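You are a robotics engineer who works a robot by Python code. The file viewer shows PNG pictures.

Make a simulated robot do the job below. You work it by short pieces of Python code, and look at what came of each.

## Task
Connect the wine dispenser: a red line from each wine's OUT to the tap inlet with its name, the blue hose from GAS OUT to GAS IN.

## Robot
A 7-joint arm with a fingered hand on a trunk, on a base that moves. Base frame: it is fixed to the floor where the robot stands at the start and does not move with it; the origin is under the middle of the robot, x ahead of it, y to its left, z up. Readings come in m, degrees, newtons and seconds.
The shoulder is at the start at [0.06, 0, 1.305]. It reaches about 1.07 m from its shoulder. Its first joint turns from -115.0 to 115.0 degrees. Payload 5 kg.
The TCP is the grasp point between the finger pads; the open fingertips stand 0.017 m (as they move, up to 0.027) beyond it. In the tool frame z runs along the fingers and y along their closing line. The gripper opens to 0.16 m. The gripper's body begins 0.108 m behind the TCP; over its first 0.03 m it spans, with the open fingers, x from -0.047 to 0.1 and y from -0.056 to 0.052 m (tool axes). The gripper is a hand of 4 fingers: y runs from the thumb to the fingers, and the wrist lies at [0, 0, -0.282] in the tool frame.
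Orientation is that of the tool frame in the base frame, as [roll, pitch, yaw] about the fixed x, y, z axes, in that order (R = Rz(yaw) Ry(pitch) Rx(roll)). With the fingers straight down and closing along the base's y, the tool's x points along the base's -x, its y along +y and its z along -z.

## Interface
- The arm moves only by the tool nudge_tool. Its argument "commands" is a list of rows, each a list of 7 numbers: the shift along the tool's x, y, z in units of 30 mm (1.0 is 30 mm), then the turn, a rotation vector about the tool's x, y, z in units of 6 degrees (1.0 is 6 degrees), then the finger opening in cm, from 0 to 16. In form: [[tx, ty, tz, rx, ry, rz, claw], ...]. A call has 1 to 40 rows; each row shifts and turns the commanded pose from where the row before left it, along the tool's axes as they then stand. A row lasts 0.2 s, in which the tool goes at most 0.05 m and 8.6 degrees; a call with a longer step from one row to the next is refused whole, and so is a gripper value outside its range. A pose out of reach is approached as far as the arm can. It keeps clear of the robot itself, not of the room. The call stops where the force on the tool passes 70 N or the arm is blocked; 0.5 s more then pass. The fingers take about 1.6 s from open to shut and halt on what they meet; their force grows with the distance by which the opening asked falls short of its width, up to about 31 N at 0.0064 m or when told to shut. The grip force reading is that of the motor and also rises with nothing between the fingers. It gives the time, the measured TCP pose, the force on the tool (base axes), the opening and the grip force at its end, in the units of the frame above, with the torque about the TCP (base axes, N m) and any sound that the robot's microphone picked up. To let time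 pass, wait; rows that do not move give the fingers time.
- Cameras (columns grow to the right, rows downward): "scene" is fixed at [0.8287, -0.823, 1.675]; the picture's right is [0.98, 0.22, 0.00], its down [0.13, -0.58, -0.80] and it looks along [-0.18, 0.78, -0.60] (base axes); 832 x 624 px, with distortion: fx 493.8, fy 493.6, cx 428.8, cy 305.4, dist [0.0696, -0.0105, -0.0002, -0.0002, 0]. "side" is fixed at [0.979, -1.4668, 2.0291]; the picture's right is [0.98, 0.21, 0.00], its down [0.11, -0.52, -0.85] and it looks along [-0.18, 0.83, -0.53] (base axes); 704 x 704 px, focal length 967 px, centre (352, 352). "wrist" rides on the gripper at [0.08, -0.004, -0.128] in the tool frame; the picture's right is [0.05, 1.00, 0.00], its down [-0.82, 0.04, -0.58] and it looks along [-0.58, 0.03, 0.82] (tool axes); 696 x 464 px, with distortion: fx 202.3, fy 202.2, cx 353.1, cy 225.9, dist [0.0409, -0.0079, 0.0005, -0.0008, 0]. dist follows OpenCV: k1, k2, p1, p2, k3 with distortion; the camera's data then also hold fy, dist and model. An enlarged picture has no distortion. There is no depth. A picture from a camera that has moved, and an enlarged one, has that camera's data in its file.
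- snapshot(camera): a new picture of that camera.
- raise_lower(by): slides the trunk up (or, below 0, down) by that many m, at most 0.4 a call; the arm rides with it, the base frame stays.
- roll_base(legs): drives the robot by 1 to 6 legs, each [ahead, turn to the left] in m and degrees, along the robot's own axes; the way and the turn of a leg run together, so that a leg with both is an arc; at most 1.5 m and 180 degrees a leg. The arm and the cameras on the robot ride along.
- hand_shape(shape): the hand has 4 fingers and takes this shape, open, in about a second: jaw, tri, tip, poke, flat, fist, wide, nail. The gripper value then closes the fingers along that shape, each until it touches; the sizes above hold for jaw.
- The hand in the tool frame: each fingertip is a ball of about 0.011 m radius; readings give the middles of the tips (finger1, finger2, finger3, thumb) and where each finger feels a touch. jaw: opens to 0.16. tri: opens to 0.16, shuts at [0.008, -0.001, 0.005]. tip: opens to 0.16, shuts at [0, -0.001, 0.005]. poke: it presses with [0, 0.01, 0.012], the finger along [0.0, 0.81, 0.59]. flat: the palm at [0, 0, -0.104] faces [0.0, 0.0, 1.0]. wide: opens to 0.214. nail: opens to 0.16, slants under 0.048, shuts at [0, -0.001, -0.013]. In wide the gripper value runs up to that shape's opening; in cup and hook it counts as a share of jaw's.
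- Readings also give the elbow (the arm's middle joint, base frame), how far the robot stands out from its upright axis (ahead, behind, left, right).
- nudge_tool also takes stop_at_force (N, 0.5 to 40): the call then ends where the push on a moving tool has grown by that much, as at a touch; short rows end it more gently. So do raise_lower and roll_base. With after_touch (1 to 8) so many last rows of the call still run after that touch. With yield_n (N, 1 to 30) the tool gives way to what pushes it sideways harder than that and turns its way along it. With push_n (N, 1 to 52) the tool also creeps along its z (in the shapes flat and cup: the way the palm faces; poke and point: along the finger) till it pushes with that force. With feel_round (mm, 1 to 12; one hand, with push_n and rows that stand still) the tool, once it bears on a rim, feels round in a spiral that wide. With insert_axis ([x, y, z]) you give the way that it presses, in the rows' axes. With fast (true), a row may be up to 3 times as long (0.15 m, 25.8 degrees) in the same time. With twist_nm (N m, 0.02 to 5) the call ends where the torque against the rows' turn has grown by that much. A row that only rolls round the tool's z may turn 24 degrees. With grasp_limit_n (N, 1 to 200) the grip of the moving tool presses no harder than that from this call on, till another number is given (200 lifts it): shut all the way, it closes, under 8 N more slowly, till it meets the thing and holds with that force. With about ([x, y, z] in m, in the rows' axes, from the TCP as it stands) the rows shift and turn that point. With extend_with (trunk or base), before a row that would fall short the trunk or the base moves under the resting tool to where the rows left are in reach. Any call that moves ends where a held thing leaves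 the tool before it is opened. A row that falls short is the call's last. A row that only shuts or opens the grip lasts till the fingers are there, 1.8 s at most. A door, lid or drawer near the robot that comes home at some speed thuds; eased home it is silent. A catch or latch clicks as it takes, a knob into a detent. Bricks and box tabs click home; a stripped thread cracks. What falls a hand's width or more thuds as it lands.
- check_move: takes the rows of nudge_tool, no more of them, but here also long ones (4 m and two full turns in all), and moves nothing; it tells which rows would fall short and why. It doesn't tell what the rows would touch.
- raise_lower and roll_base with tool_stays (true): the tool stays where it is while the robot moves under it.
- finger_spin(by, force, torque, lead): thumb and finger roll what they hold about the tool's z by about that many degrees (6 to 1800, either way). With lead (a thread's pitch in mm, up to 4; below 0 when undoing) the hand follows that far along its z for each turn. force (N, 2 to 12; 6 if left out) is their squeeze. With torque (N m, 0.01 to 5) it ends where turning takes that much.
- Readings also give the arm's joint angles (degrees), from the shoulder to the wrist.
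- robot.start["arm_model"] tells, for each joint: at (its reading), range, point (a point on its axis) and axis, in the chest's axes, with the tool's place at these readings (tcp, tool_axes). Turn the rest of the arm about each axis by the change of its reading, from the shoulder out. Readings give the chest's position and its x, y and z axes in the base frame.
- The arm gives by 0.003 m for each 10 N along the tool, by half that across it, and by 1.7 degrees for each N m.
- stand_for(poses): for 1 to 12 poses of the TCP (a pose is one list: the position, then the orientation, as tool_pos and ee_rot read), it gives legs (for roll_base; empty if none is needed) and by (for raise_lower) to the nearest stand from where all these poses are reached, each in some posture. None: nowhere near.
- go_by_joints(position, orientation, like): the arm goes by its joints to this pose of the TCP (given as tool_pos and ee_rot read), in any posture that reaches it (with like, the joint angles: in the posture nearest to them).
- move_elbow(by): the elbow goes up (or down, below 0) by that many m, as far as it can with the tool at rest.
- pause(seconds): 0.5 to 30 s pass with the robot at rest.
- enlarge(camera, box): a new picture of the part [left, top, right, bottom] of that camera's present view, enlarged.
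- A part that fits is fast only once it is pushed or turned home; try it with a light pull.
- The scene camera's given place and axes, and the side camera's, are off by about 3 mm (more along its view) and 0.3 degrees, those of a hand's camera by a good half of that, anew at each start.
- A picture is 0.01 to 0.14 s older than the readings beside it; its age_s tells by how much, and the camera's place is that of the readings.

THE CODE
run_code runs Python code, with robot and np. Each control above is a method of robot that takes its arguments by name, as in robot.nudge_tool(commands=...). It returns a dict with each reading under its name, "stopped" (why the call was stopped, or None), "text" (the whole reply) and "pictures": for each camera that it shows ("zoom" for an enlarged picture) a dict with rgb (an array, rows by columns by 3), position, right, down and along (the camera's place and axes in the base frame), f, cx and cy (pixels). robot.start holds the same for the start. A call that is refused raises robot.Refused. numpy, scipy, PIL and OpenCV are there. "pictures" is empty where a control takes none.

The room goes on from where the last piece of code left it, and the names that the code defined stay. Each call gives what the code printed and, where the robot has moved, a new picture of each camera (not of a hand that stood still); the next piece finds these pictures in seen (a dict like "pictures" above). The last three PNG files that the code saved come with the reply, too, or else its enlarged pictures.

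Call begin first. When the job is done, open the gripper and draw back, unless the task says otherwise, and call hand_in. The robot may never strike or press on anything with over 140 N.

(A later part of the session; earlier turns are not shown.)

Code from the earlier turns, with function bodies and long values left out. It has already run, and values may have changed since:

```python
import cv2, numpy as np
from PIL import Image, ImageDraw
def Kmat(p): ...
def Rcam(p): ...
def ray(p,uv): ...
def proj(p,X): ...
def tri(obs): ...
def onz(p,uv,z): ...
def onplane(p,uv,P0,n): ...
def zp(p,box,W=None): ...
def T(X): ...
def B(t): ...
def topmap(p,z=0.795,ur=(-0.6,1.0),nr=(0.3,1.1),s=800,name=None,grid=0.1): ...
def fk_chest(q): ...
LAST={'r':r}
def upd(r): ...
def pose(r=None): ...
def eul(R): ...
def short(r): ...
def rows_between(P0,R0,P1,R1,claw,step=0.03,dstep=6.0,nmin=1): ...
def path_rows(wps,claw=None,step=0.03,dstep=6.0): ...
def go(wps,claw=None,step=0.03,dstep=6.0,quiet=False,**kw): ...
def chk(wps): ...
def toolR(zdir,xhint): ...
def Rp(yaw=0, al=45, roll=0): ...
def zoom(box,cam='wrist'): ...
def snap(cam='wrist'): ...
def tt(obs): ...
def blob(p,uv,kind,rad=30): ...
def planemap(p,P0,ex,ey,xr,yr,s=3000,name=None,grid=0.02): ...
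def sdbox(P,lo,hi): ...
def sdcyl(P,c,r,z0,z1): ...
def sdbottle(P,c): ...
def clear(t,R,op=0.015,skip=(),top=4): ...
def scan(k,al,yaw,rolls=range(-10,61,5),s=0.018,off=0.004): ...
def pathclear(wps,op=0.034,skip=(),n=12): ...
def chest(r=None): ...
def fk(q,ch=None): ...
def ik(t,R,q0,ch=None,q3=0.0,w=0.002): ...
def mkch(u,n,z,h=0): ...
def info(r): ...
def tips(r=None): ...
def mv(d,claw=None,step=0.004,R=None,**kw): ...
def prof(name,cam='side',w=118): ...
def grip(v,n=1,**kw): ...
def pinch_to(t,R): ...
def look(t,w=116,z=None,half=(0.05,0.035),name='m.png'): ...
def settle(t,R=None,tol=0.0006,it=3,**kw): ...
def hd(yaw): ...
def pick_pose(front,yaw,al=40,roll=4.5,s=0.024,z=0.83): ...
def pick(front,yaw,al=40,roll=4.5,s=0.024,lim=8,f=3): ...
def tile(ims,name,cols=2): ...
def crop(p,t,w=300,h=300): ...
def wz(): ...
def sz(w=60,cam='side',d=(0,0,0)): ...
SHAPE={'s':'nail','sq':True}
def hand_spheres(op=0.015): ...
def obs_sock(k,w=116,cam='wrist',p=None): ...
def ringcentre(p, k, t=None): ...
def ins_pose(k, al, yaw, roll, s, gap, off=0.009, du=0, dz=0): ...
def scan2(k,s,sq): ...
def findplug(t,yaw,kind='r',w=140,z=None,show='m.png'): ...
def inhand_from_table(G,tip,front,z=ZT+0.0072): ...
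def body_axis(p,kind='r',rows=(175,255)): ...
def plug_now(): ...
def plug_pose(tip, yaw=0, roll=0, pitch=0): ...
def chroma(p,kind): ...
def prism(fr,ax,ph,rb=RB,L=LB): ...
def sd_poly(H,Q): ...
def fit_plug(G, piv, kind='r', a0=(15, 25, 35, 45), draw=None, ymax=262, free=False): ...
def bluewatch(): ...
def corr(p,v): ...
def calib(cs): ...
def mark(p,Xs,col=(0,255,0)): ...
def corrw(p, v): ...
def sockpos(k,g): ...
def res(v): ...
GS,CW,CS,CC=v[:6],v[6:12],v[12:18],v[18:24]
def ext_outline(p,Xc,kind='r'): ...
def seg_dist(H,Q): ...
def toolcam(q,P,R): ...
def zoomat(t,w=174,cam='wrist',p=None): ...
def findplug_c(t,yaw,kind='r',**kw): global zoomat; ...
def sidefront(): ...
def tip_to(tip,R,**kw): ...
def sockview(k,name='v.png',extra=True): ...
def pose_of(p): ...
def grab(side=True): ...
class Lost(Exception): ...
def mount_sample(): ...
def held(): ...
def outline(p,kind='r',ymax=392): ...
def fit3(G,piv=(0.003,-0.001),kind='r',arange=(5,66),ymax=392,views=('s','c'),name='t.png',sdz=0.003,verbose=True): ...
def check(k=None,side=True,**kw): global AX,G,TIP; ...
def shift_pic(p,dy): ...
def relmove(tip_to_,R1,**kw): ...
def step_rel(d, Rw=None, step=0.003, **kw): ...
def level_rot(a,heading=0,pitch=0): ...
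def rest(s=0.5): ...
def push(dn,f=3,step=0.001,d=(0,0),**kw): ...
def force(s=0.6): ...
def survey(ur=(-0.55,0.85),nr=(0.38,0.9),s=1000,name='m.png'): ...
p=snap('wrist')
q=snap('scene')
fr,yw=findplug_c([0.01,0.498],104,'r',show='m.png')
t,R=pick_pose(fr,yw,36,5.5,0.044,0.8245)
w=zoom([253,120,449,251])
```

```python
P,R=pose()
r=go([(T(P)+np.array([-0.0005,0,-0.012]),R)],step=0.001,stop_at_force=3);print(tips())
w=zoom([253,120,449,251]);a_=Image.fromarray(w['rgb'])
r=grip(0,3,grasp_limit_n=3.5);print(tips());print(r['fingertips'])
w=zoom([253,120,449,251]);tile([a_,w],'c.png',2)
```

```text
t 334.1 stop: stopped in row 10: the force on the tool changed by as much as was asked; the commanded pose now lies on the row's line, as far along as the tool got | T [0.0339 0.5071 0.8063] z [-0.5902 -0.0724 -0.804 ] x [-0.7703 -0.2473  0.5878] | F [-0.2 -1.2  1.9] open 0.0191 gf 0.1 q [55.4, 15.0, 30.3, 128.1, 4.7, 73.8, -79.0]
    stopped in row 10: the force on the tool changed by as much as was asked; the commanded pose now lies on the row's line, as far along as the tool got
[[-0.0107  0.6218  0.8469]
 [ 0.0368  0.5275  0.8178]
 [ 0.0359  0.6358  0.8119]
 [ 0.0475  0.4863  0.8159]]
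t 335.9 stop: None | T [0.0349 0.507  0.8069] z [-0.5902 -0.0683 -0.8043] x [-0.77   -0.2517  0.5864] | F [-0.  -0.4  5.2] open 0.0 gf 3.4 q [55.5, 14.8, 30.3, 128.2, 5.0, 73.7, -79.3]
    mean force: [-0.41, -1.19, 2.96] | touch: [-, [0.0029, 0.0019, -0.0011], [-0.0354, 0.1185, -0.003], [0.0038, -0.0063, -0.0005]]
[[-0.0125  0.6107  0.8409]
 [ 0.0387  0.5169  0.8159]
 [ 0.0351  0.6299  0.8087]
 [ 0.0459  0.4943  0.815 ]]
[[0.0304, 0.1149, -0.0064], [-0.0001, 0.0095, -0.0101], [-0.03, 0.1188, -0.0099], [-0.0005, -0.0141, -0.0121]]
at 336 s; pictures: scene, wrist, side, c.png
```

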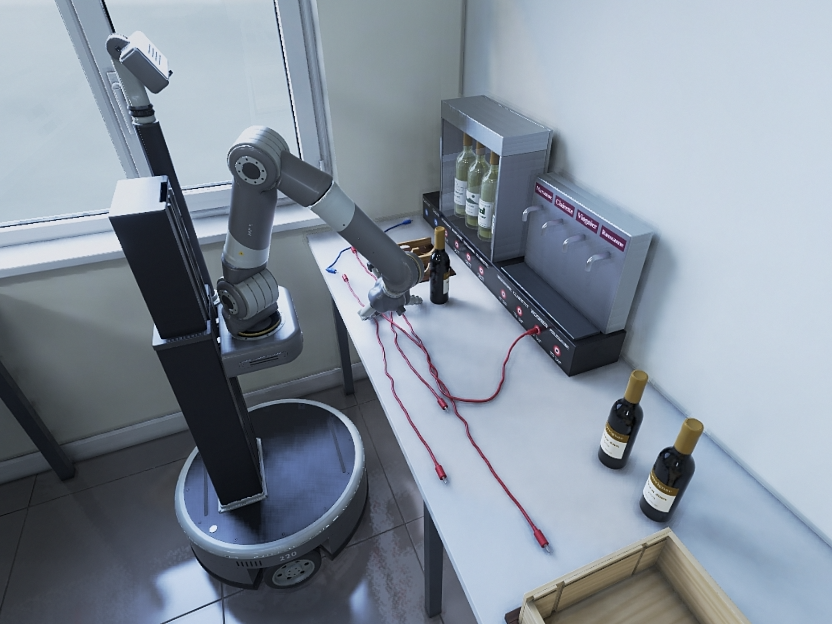

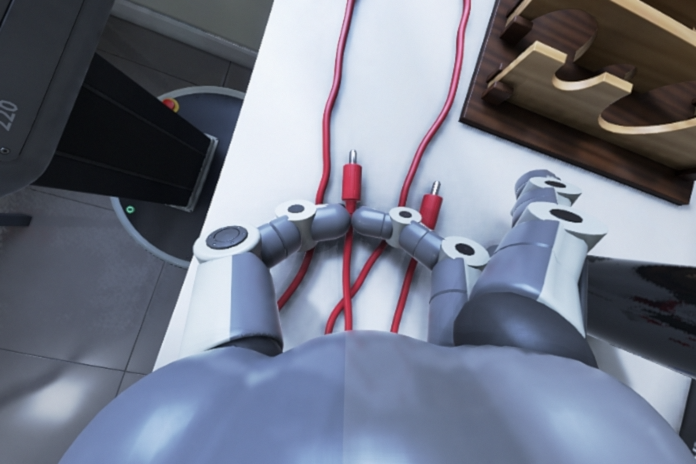

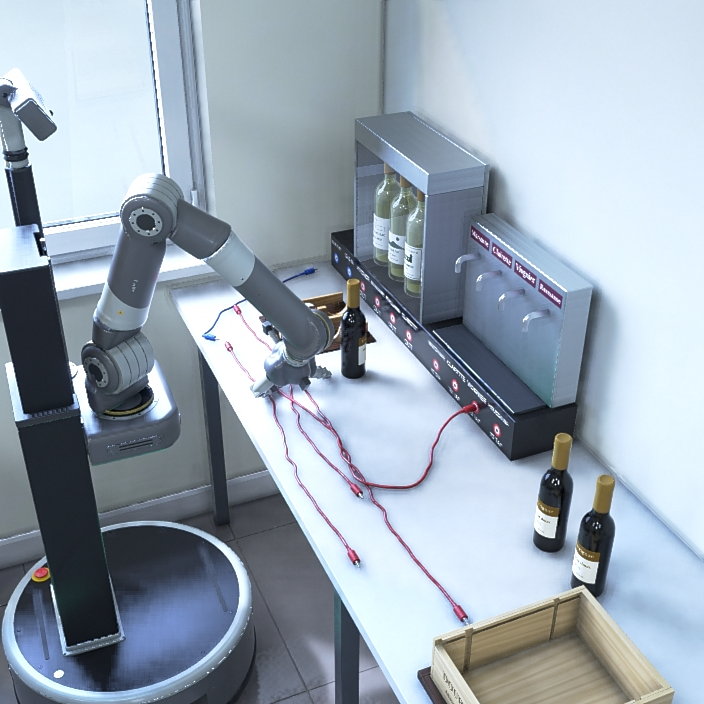

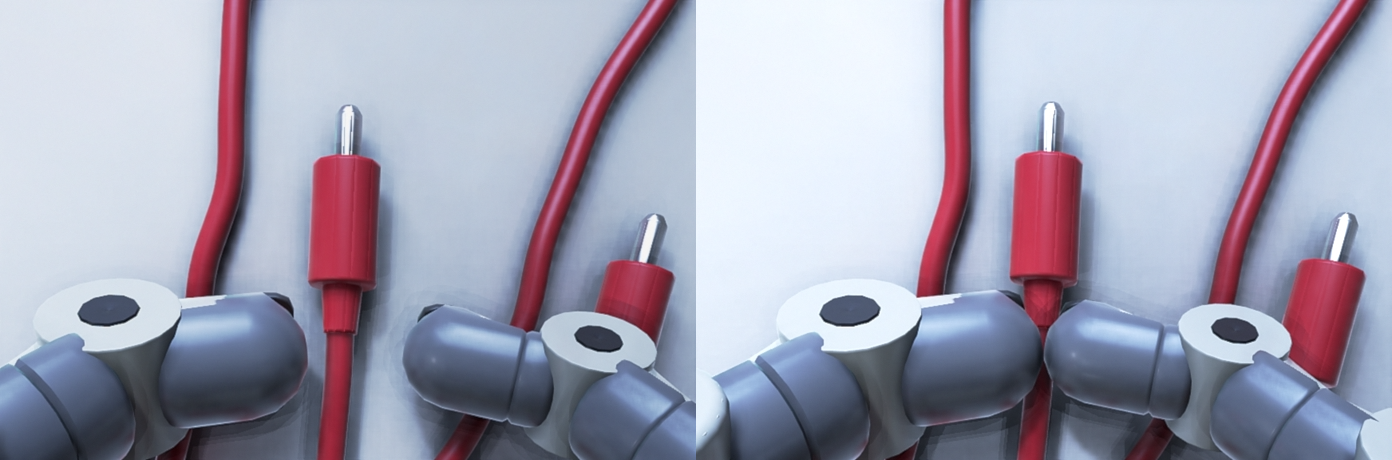

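```python
r=mv([0,0,0.013],step=0.003)
r=grip(0,3,grasp_limit_n=12)
SHAPE['sq']=True
tp,a=check()
w=zoom([253,120,449,251]);Image.fromarray(w['rgb']).save('c.png')
```

```text
t 337.3 stop: None | T [0.0369 0.507  0.8193] z [-0.591  -0.0701 -0.8037] x [-0.7699 -0.2487  0.5878] | F [0.7 0.3 0.2] open 0.0 gf 3.4 q [55.8, 13.2, 30.4, 127.7, 4.3, 76.5, -79.8]
    touch: [-, [0.0028, 0.0024, -0.001], -, [0.0026, -0.0065, -0.0014]]
t 338.3 stop: None | T [0.037  0.5075 0.8194] z [-0.5899 -0.069  -0.8045] x [-0.7704 -0.2503  0.5864] | F [1.1 1.  1.5] open 0.0 gf 12.3 q [55.9, 13.2, 30.4, 127.6, 4.3, 76.5, -79.9]
    mean force: [0.36, -0.4, -0.01] | touch: [-, [0.0028, 0.0017, -0.0008], [-0.0358, 0.0971, 0.0099], [0.0037, -0.0071, -0.0001]]
alpha 43.9 yaw 0.2 y0 -2.21 d 33.22 dz 4.58 cost 77 inliers 0.93 [44, 44, 44, 44, 43]
tip [-0.0128  0.4955  0.8124]  heading 103.2 pitch -7.8 side finger n 0.6039
at 338 s; pictures: scene, wrist, side, t.png, c.png
```

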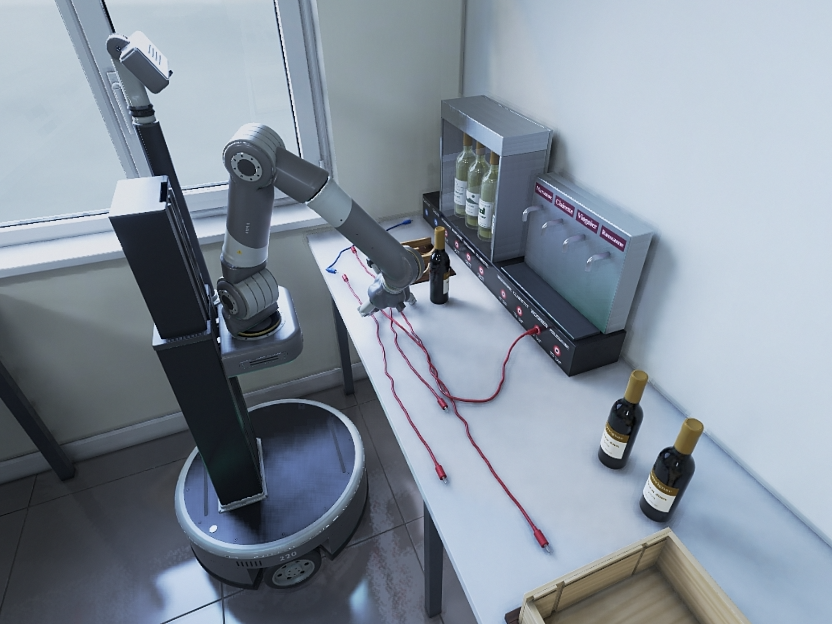

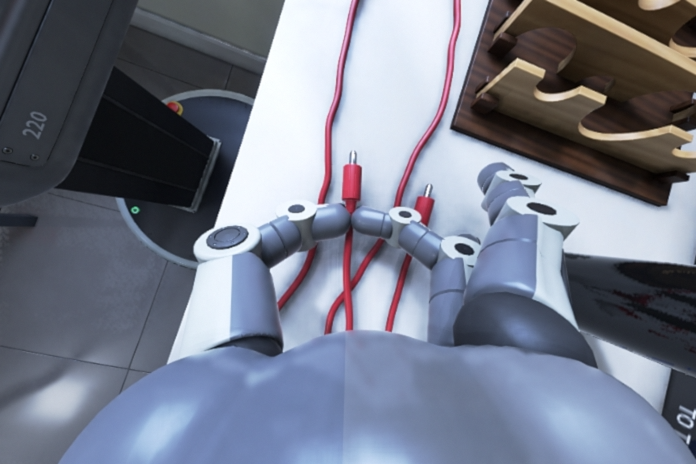

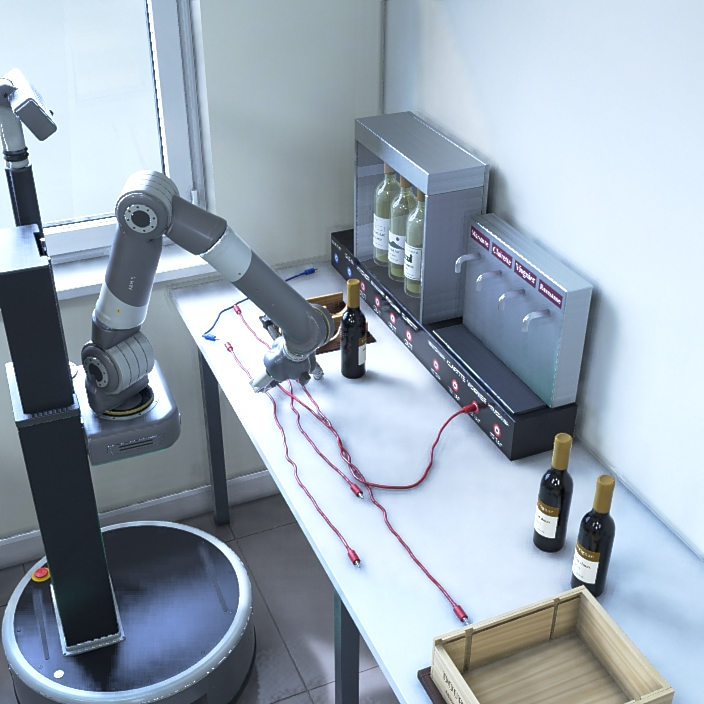

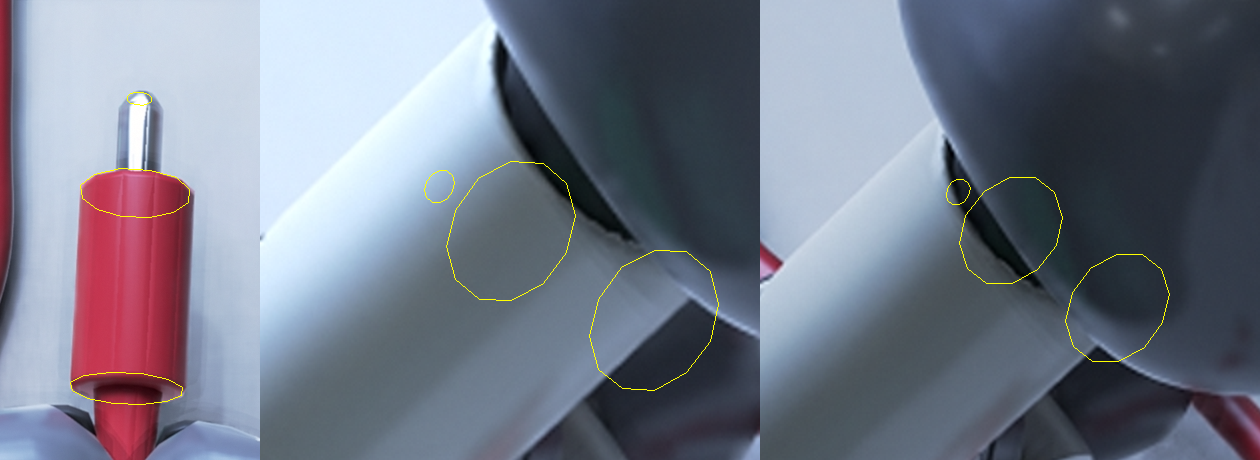

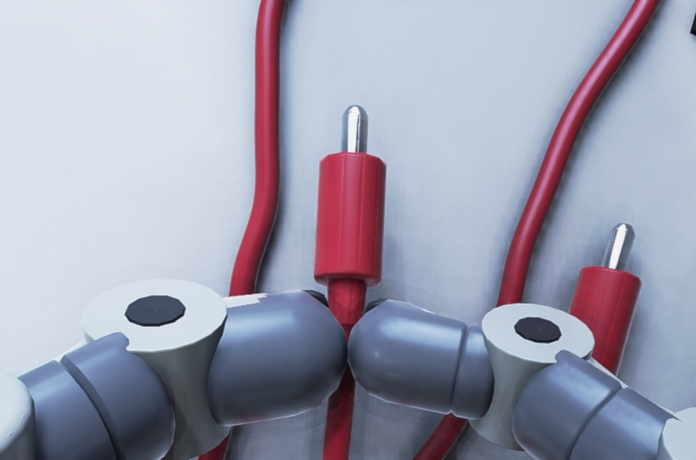

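```python
wps=[([0.037,0.507,0.84],Rp(104,36,8)),([0.03,0.51,0.87],Rp(104,36,12))]
pathclear(wps,0.0)
go(wps,step=0.006,dstep=2);held()
p=corr(zoomat([0.3,0.55,0.803],130,'side'),CS);Image.fromarray(p['rgb']).save('a.png')
p=corr(zoomat([0.3,0.55,0.803],150,'scene'),CC);Image.fromarray(p['rgb']).save('b.png')
path=[([-0.10,0.52,0.885],Rp(90,36,14)),([-0.19,0.58,0.89],Rp(55,36,18)),([-0.245,0.68,0.885],Rp(20,36,22)),([-0.265,0.76,0.87],Rp(0,38,22)),([-0.2687,0.795,0.84],Rp(-3,42,22))]
pathclear(path,0.0);chk(path)
```

```text
clear [(-2.9, 'table', 'f3'), (22.1, 'table', 'f3')]
t 340.7 stop: None | T [0.0287 0.5087 0.869 ] z [-0.6113  0.021  -0.7911] x [-0.7566 -0.3088  0.5764] | F [ 0.1 -0.3 -0.1] open 0.0 gf 12.4 q [58.8, 4.8, 30.5, 128.7, 8.8, 83.0, -88.9]
    touch: [-, [0.0037, 0.0011, -0.0011], -, [0.0035, -0.0065, -0.0002]]
clear [(33.9, 'board4', 'f3'), (33.9, 'board4', 'f3'), (28.9, 'board1', 'thumb'), (27.2, 'board1', 'thumb'), (-1.7, 'board1', 'f2')]
would fall short: row 7, 8 (row 7: joint 2, 3 at its end (1 is at the shoulder); short by 0.05 m and 11.0 degrees; another posture of the arm reaches the last pose; with extend_with the robot looks for a place from which the rows are in reach)
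fingertips at the last pose, as now bent (base frame): [[0.557, 0.625, 0.894], [0.489, 0.673, 0.852], [0.528, 0.588, 0.856], [0.476, 0.69, 0.846]]
at 341 s; pictures: scene, wrist, side, a.png, b.png
```

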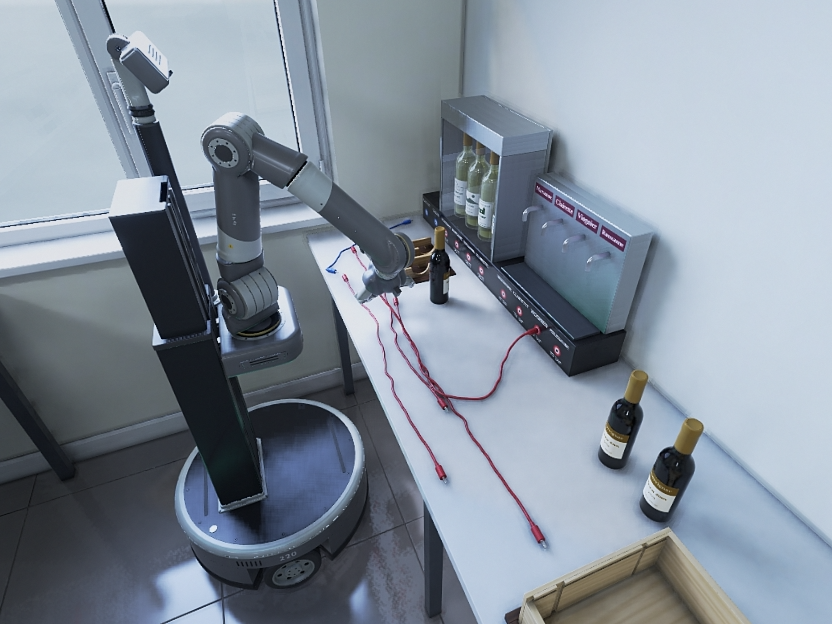

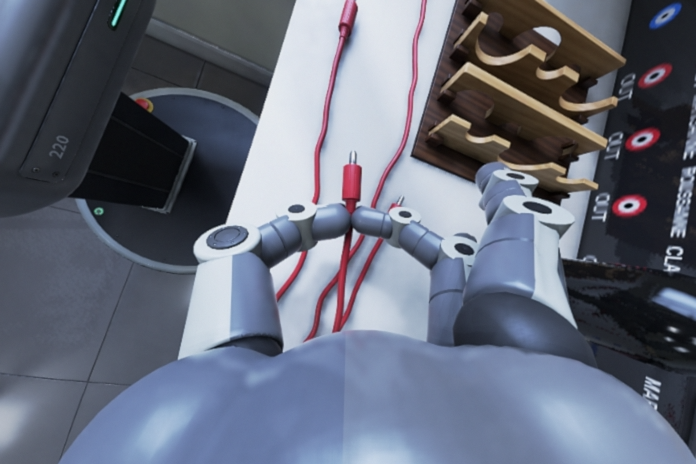

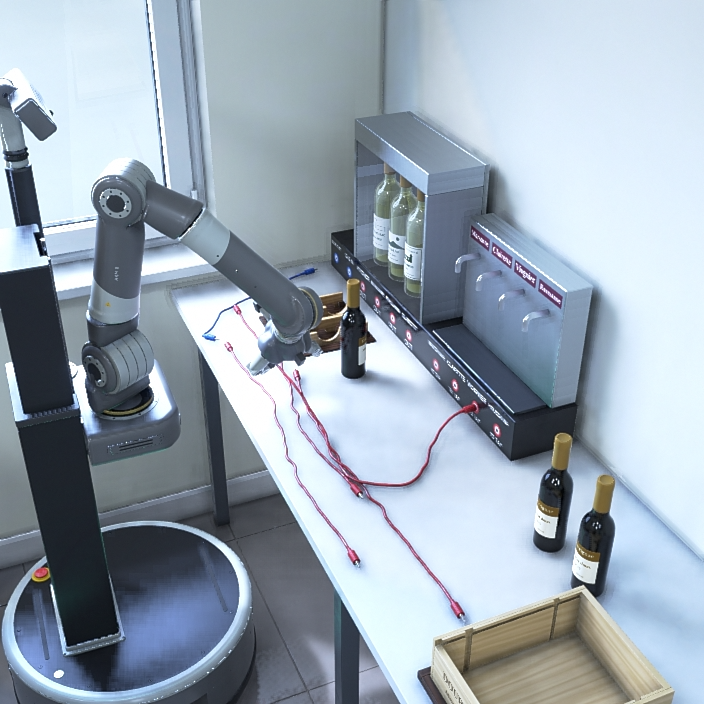

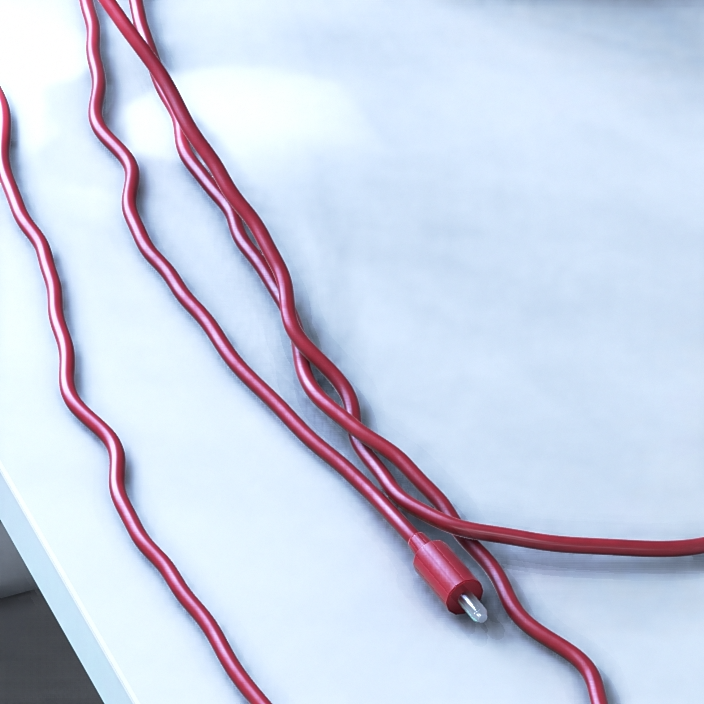

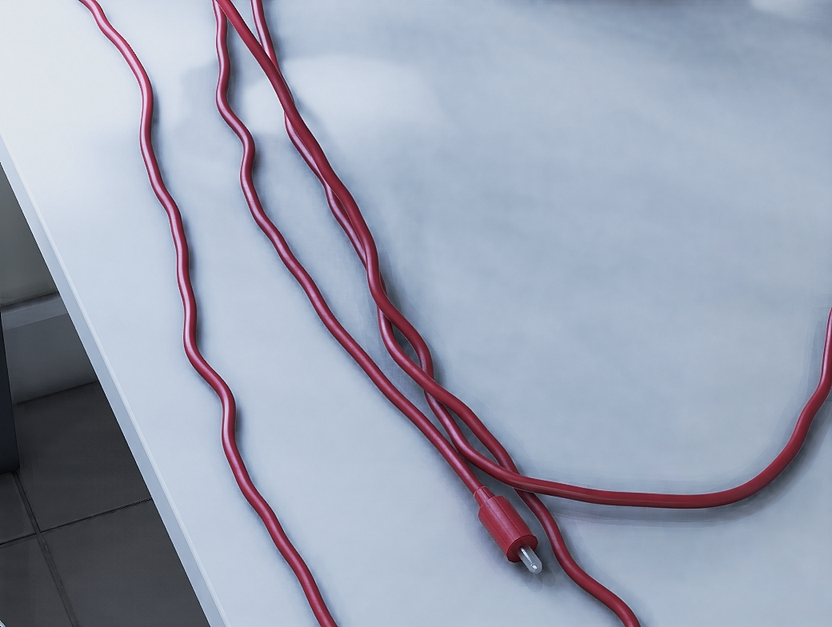

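```python
print([ (j['range']) for j in robot.start['arm_model']['joints']] if 'joints' in robot.start['arm_model'] else robot.start['arm_model'])
r=upd(robot.roll_base(legs=[[-0.11,0]],tool_stays=True));short(r);info(r);held()
chk(path)
```

```text
{'at': [11.01, 5.9, -18.68, 93.79, -27.42, 96.68, -149.25], 'range': [[-112.0, 112.0], [-18.0, 155.0], [-147.0, 147.0], [2.0, 147.0], [-164.0, 164.0], [-164.0, 164.0], [-172.0, 172.0]], 'point': [[0.06, 0.0, -0.0999], [0.06, 0.0, 0.0001], [0.0717, -0.0023, 0.1155], [0.1331, -0.0272, 0.3811], [0.2469, -0.0912, 0.3996], [0.4755, -0.2227, 0.356], [0.4756, -0.2227, 0.286]], 'axis': [[0.0, 0.0, -1.0], [0.191, 0.9816, 0.0], [0.1008, -0.0197, 0.9947], [0.4938, 0.869, -0.0329], [0.8552, -0.4921, -0.1628], [0.7444, 0.4426, -0.5], [0.0002, 0.0, -1.0]], 'slides': [False, False, False, False, False, False, False], 'tcp': [0.4756, -0.2227, 0.0743], 'tool_axes': [[-1.0, 0.0002, -0.0002], [0.0002, 1.0, 0.0], [0.0002, 0.0, -1.0]]}
t 343.3 stop: None | T [0.0286 0.5117 0.8699] z [-0.6101  0.0227 -0.792 ] x [-0.7562 -0.3148  0.5736] | F [-0.4 -0.2  0.1] open 0.0 gf 12.2 q [49.8, 19.0, 31.3, 111.9, 5.5, 79.6, -75.5]
    touch: [-, [0.0028, 0.0017, -0.0009], -, [0.0026, -0.0059, -0.0006]]
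   elbow [0.1128 0.1824 1.3021] chest [0.0006 0.0069 0.946 ] head [0.0052, 0.004, 33.9]
every row is in reach
fingertips at the last pose, as now bent (base frame): [[0.556, 0.624, 0.891], [0.488, 0.672, 0.849], [0.527, 0.587, 0.854], [0.475, 0.69, 0.843]]
at 343 s; pictures: scene, wrist, side, 499_zoom.png
```

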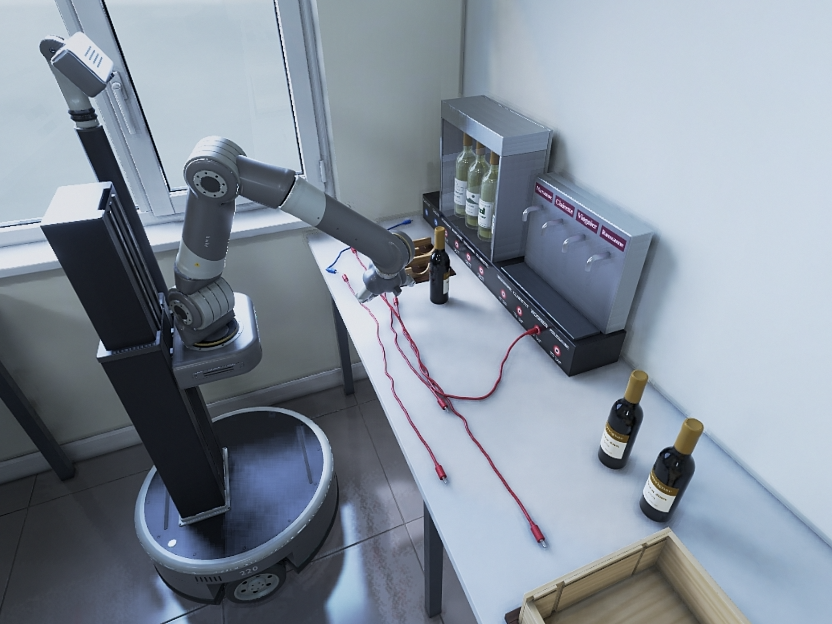

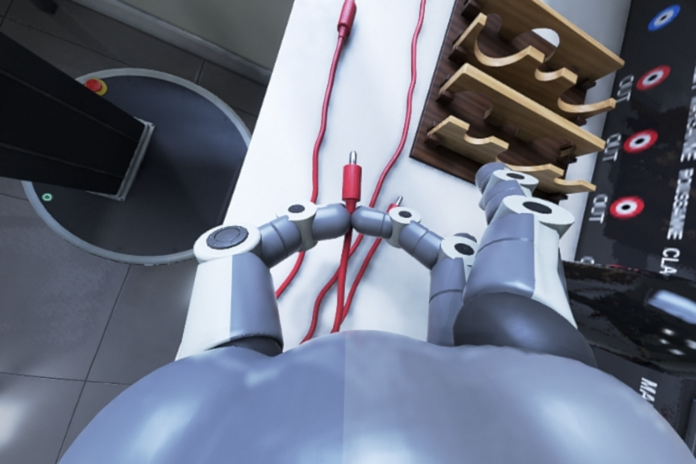

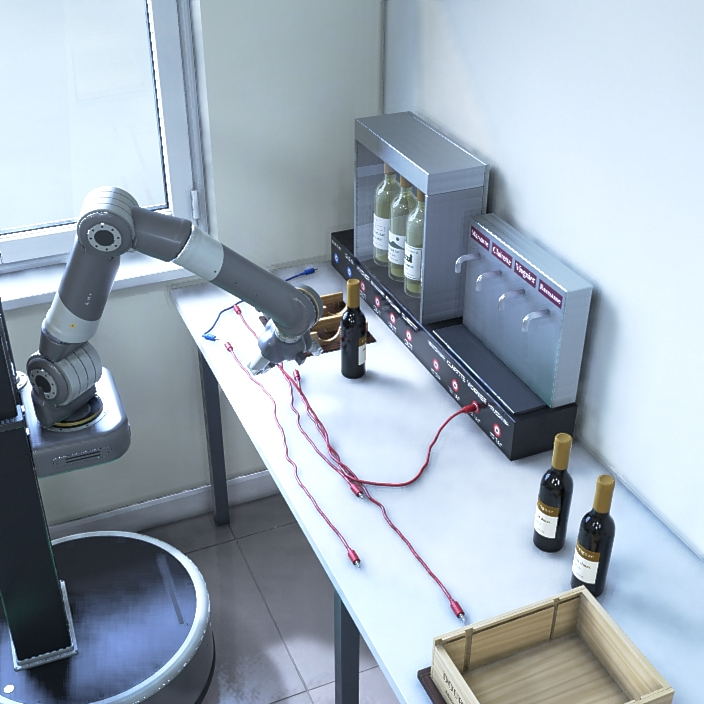

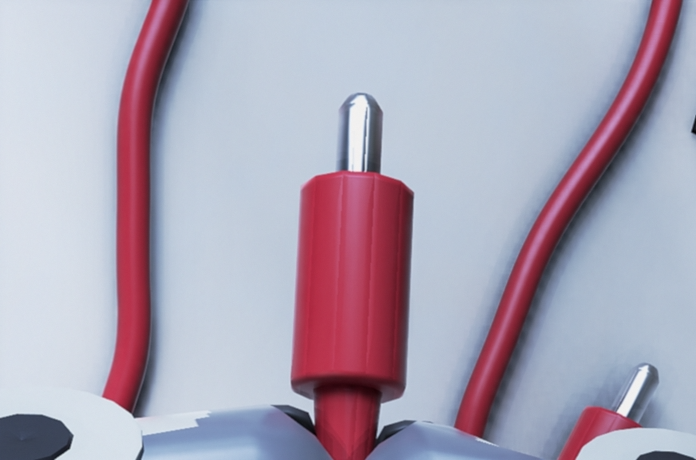

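```python
go(path[:1],step=0.008,dstep=2);held()
go([([-0.16,0.555,0.89],Rp(70,36,16))],step=0.008,dstep=2);held()
survey()
```

```text
t 347.1 stop: None | T [-0.1015  0.5202  0.8851] z [-0.5866  0.191  -0.7871] x [-0.8099 -0.1414  0.5693] | F [-0.7  0.1 -0.3] open 0.0 gf 12.3 q [41.2, 6.6, 35.5, 124.6, 28.4, 60.6, -57.5]
    touch: [-, [0.0027, 0.0022, 0.0004], -, [0.0032, -0.0052, -0.0003]]
t 349.7 stop: None | T [-0.1602  0.5557  0.8892] z [-0.4764  0.4128 -0.7763] x [-0.8163  0.1205  0.565 ] | F [ 0.3  0.1 -0.6] open 0.0 gf 11.8 q [33.4, 1.3, 39.7, 129.6, 45.7, 36.6, -34.0]
    touch: [-, [0.0032, 0.0021, -0.0003], -, [0.0031, -0.0061, 0.0]]
at 350 s; pictures: scene, wrist, side, m.png
```

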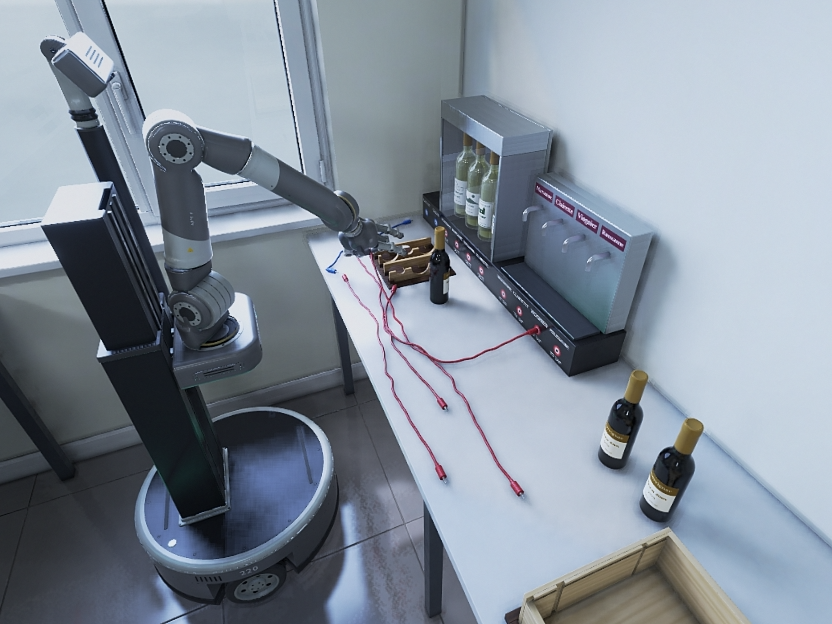

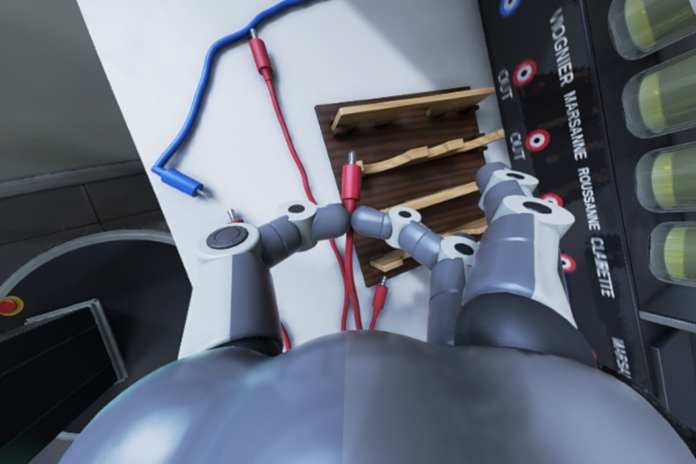

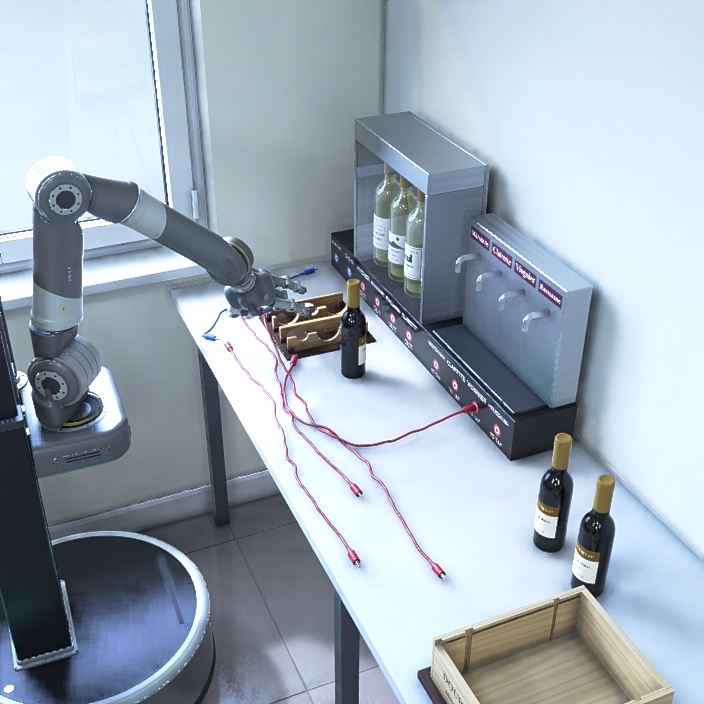

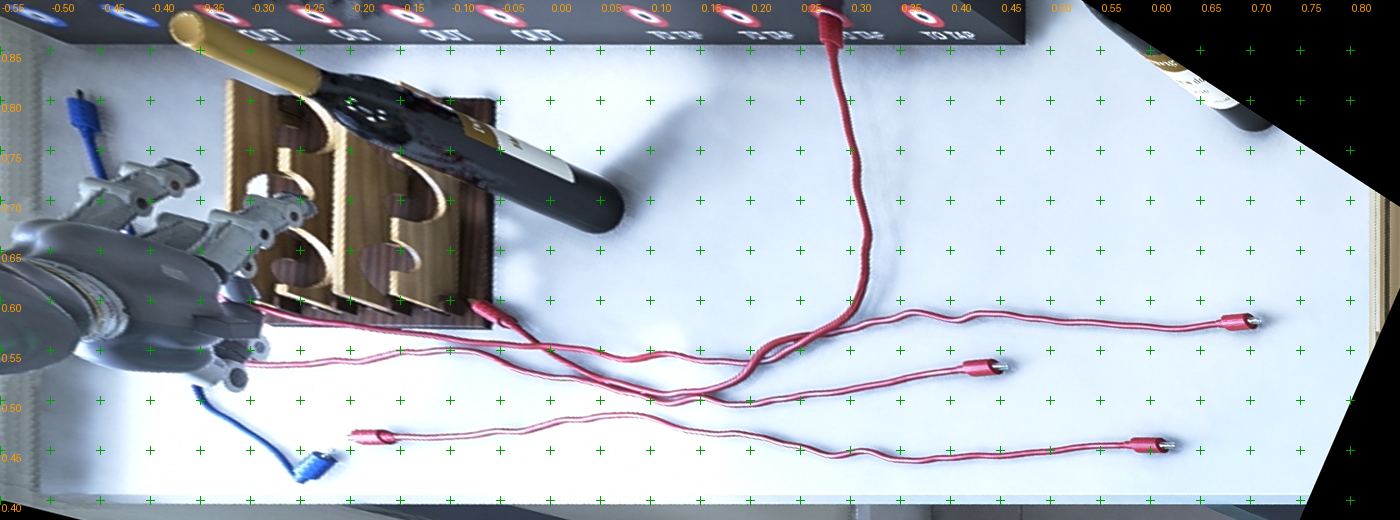

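```python
def look2(t,w=140,name='a.png'):
    a=corr(zoomat(t,w,'side'),CS);b=corr(zoomat(t,int(w*1.15),'scene'),CC)
    tile([Image.fromarray(a['rgb']).resize((620,620)),b],name,2)
look2([0.08,0.6,0.81],170,'a.png')
wps=[([-0.205,0.62,0.895],Rp(48,36,18))]
pathclear(wps,0.0)
go(wps,step=0.006,dstep=2);held();force()
look2([0.08,0.62,0.81],170,'b.png')
```

```text
clear [(40.4, 'board2', 'thumb')]
t 353.0 stop: None | T [-0.2044  0.618   0.896 ] z [-0.2744  0.5761 -0.7699] x [-0.7221  0.4052  0.5606] | F [ 0.2 -0.4  0.9] open 0.0 gf 12.2 q [5.9, 6.3, 26.9, 123.1, 4.1, 13.7, 44.2]
    touch: [-, [0.0031, 0.0021, -0.0005], -, [0.0031, -0.0056, -0.0003]]
   at [-0.2046  0.6181  0.8958] mean F [ 0.5  0.1 -0.4] torque [0.   0.04 0.03] gf 12.5 ['touch: [-, [0.0023, 0.0018, -0.0005], -, [0.003, -0.0065, 0.0009]]']
at 354 s; pictures: scene, wrist, side, a.png, b.png
```

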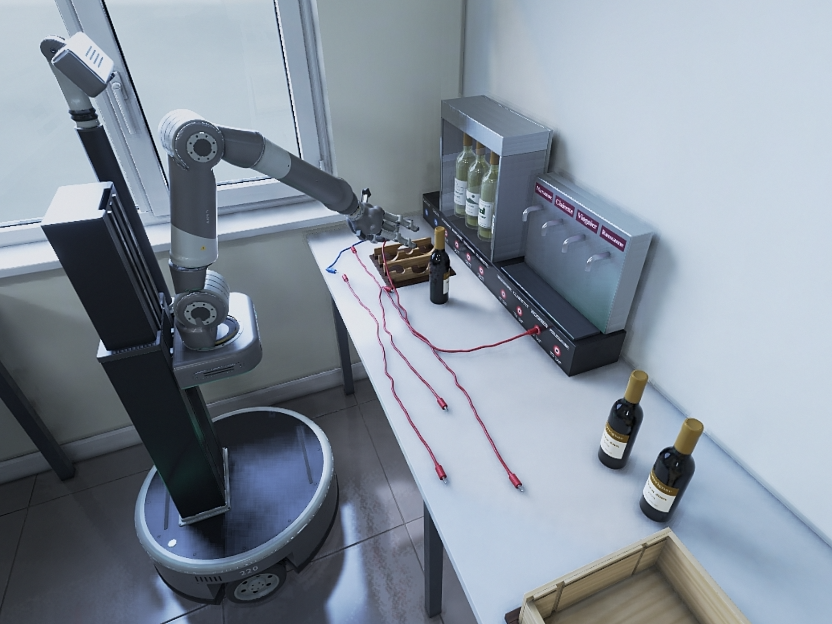

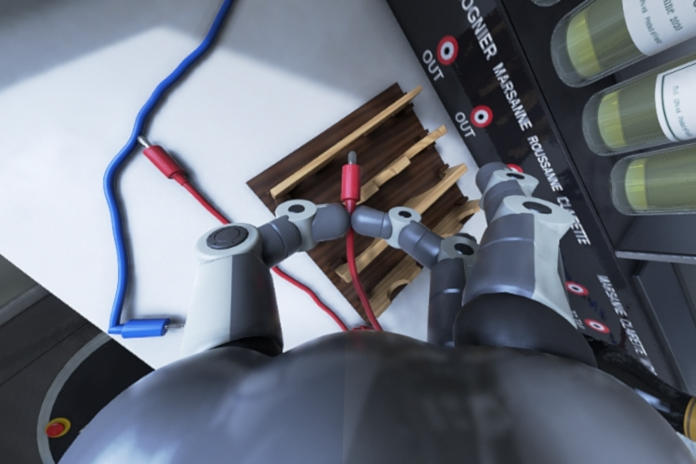

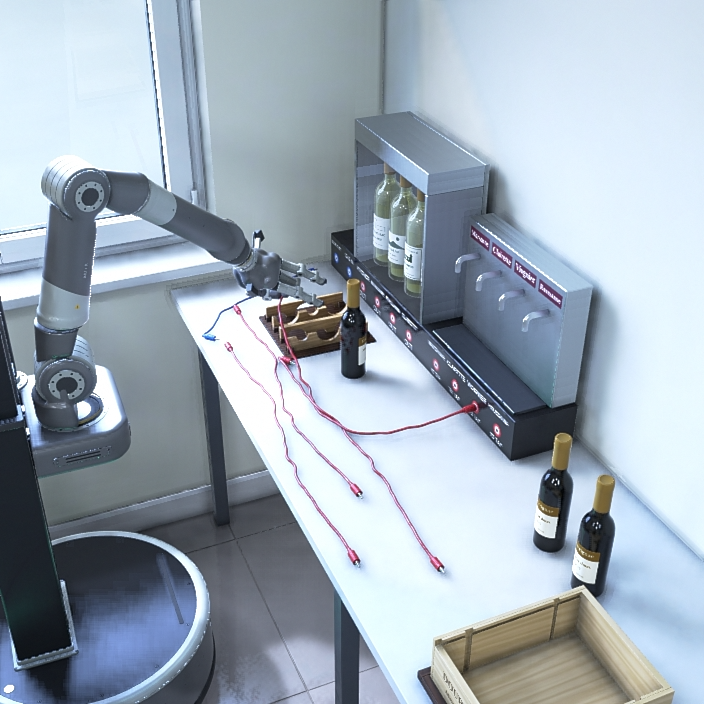

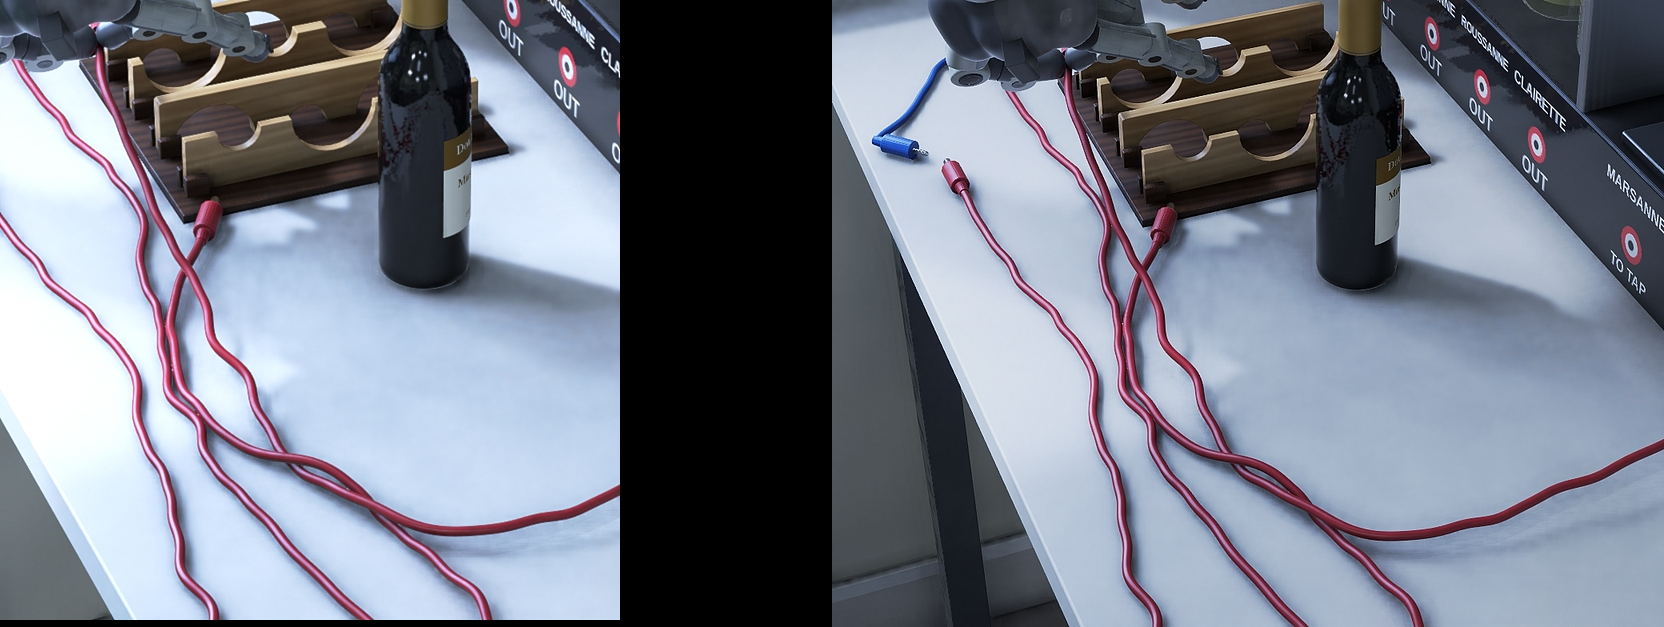

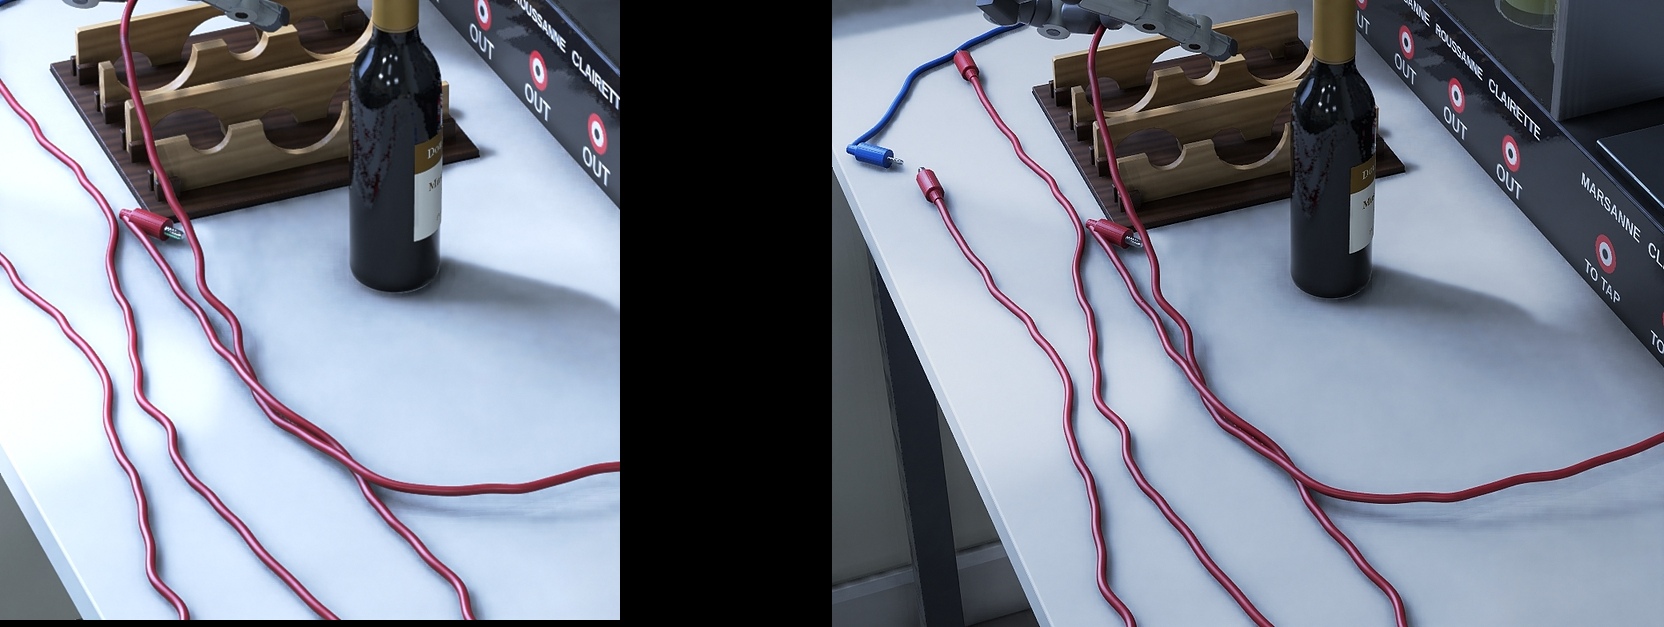

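```python
wps=[([-0.21,0.63,0.95],Rp(45,36,18)),([-0.235,0.71,0.96],Rp(28,36,20))]
pathclear(wps,0.0);chk(wps)
go(wps,step=0.006,dstep=2);held();force();info(LAST['r'])
look2([0.0,0.66,0.84],170,'b.png')
```

```text
clear [(43.2, 'board2', 'thumb'), (73.7, 'cab', 'f1')]
every row is in reach
fingertips at the last pose, as now bent (base frame): [[0.531, 0.588, 1.006], [0.445, 0.595, 0.97], [0.52, 0.54, 0.973], [0.425, 0.603, 0.965]]
t 359.0 stop: None | T [-0.234   0.7101  0.9604] z [-0.0322  0.6449 -0.7635] x [-0.5582  0.6221  0.549 ] | F [-0.5  0.3  0.1] open 0.0 gf 12.1 q [-18.7, 15.9, 10.7, 99.9, -45.5, 36.5, 98.2]
    heard: thud
Traceback (most recent call last):
  File "code83", line 3, in <module>
    go(wps,step=0.006,dstep=2);held();force();info(LAST['r'])
                               ~~~~^^
  File "code61", line 7, in held
    if (c[190:330,255:430]>0.2).mean()<0.3: raise Lost('plug not seen')
                                            ^^^^^^^^^^^^^^^^^^^^^^^^^^^
Lost: plug not seen
at 359 s; pictures: scene, wrist, side, 522_zoom.png
```

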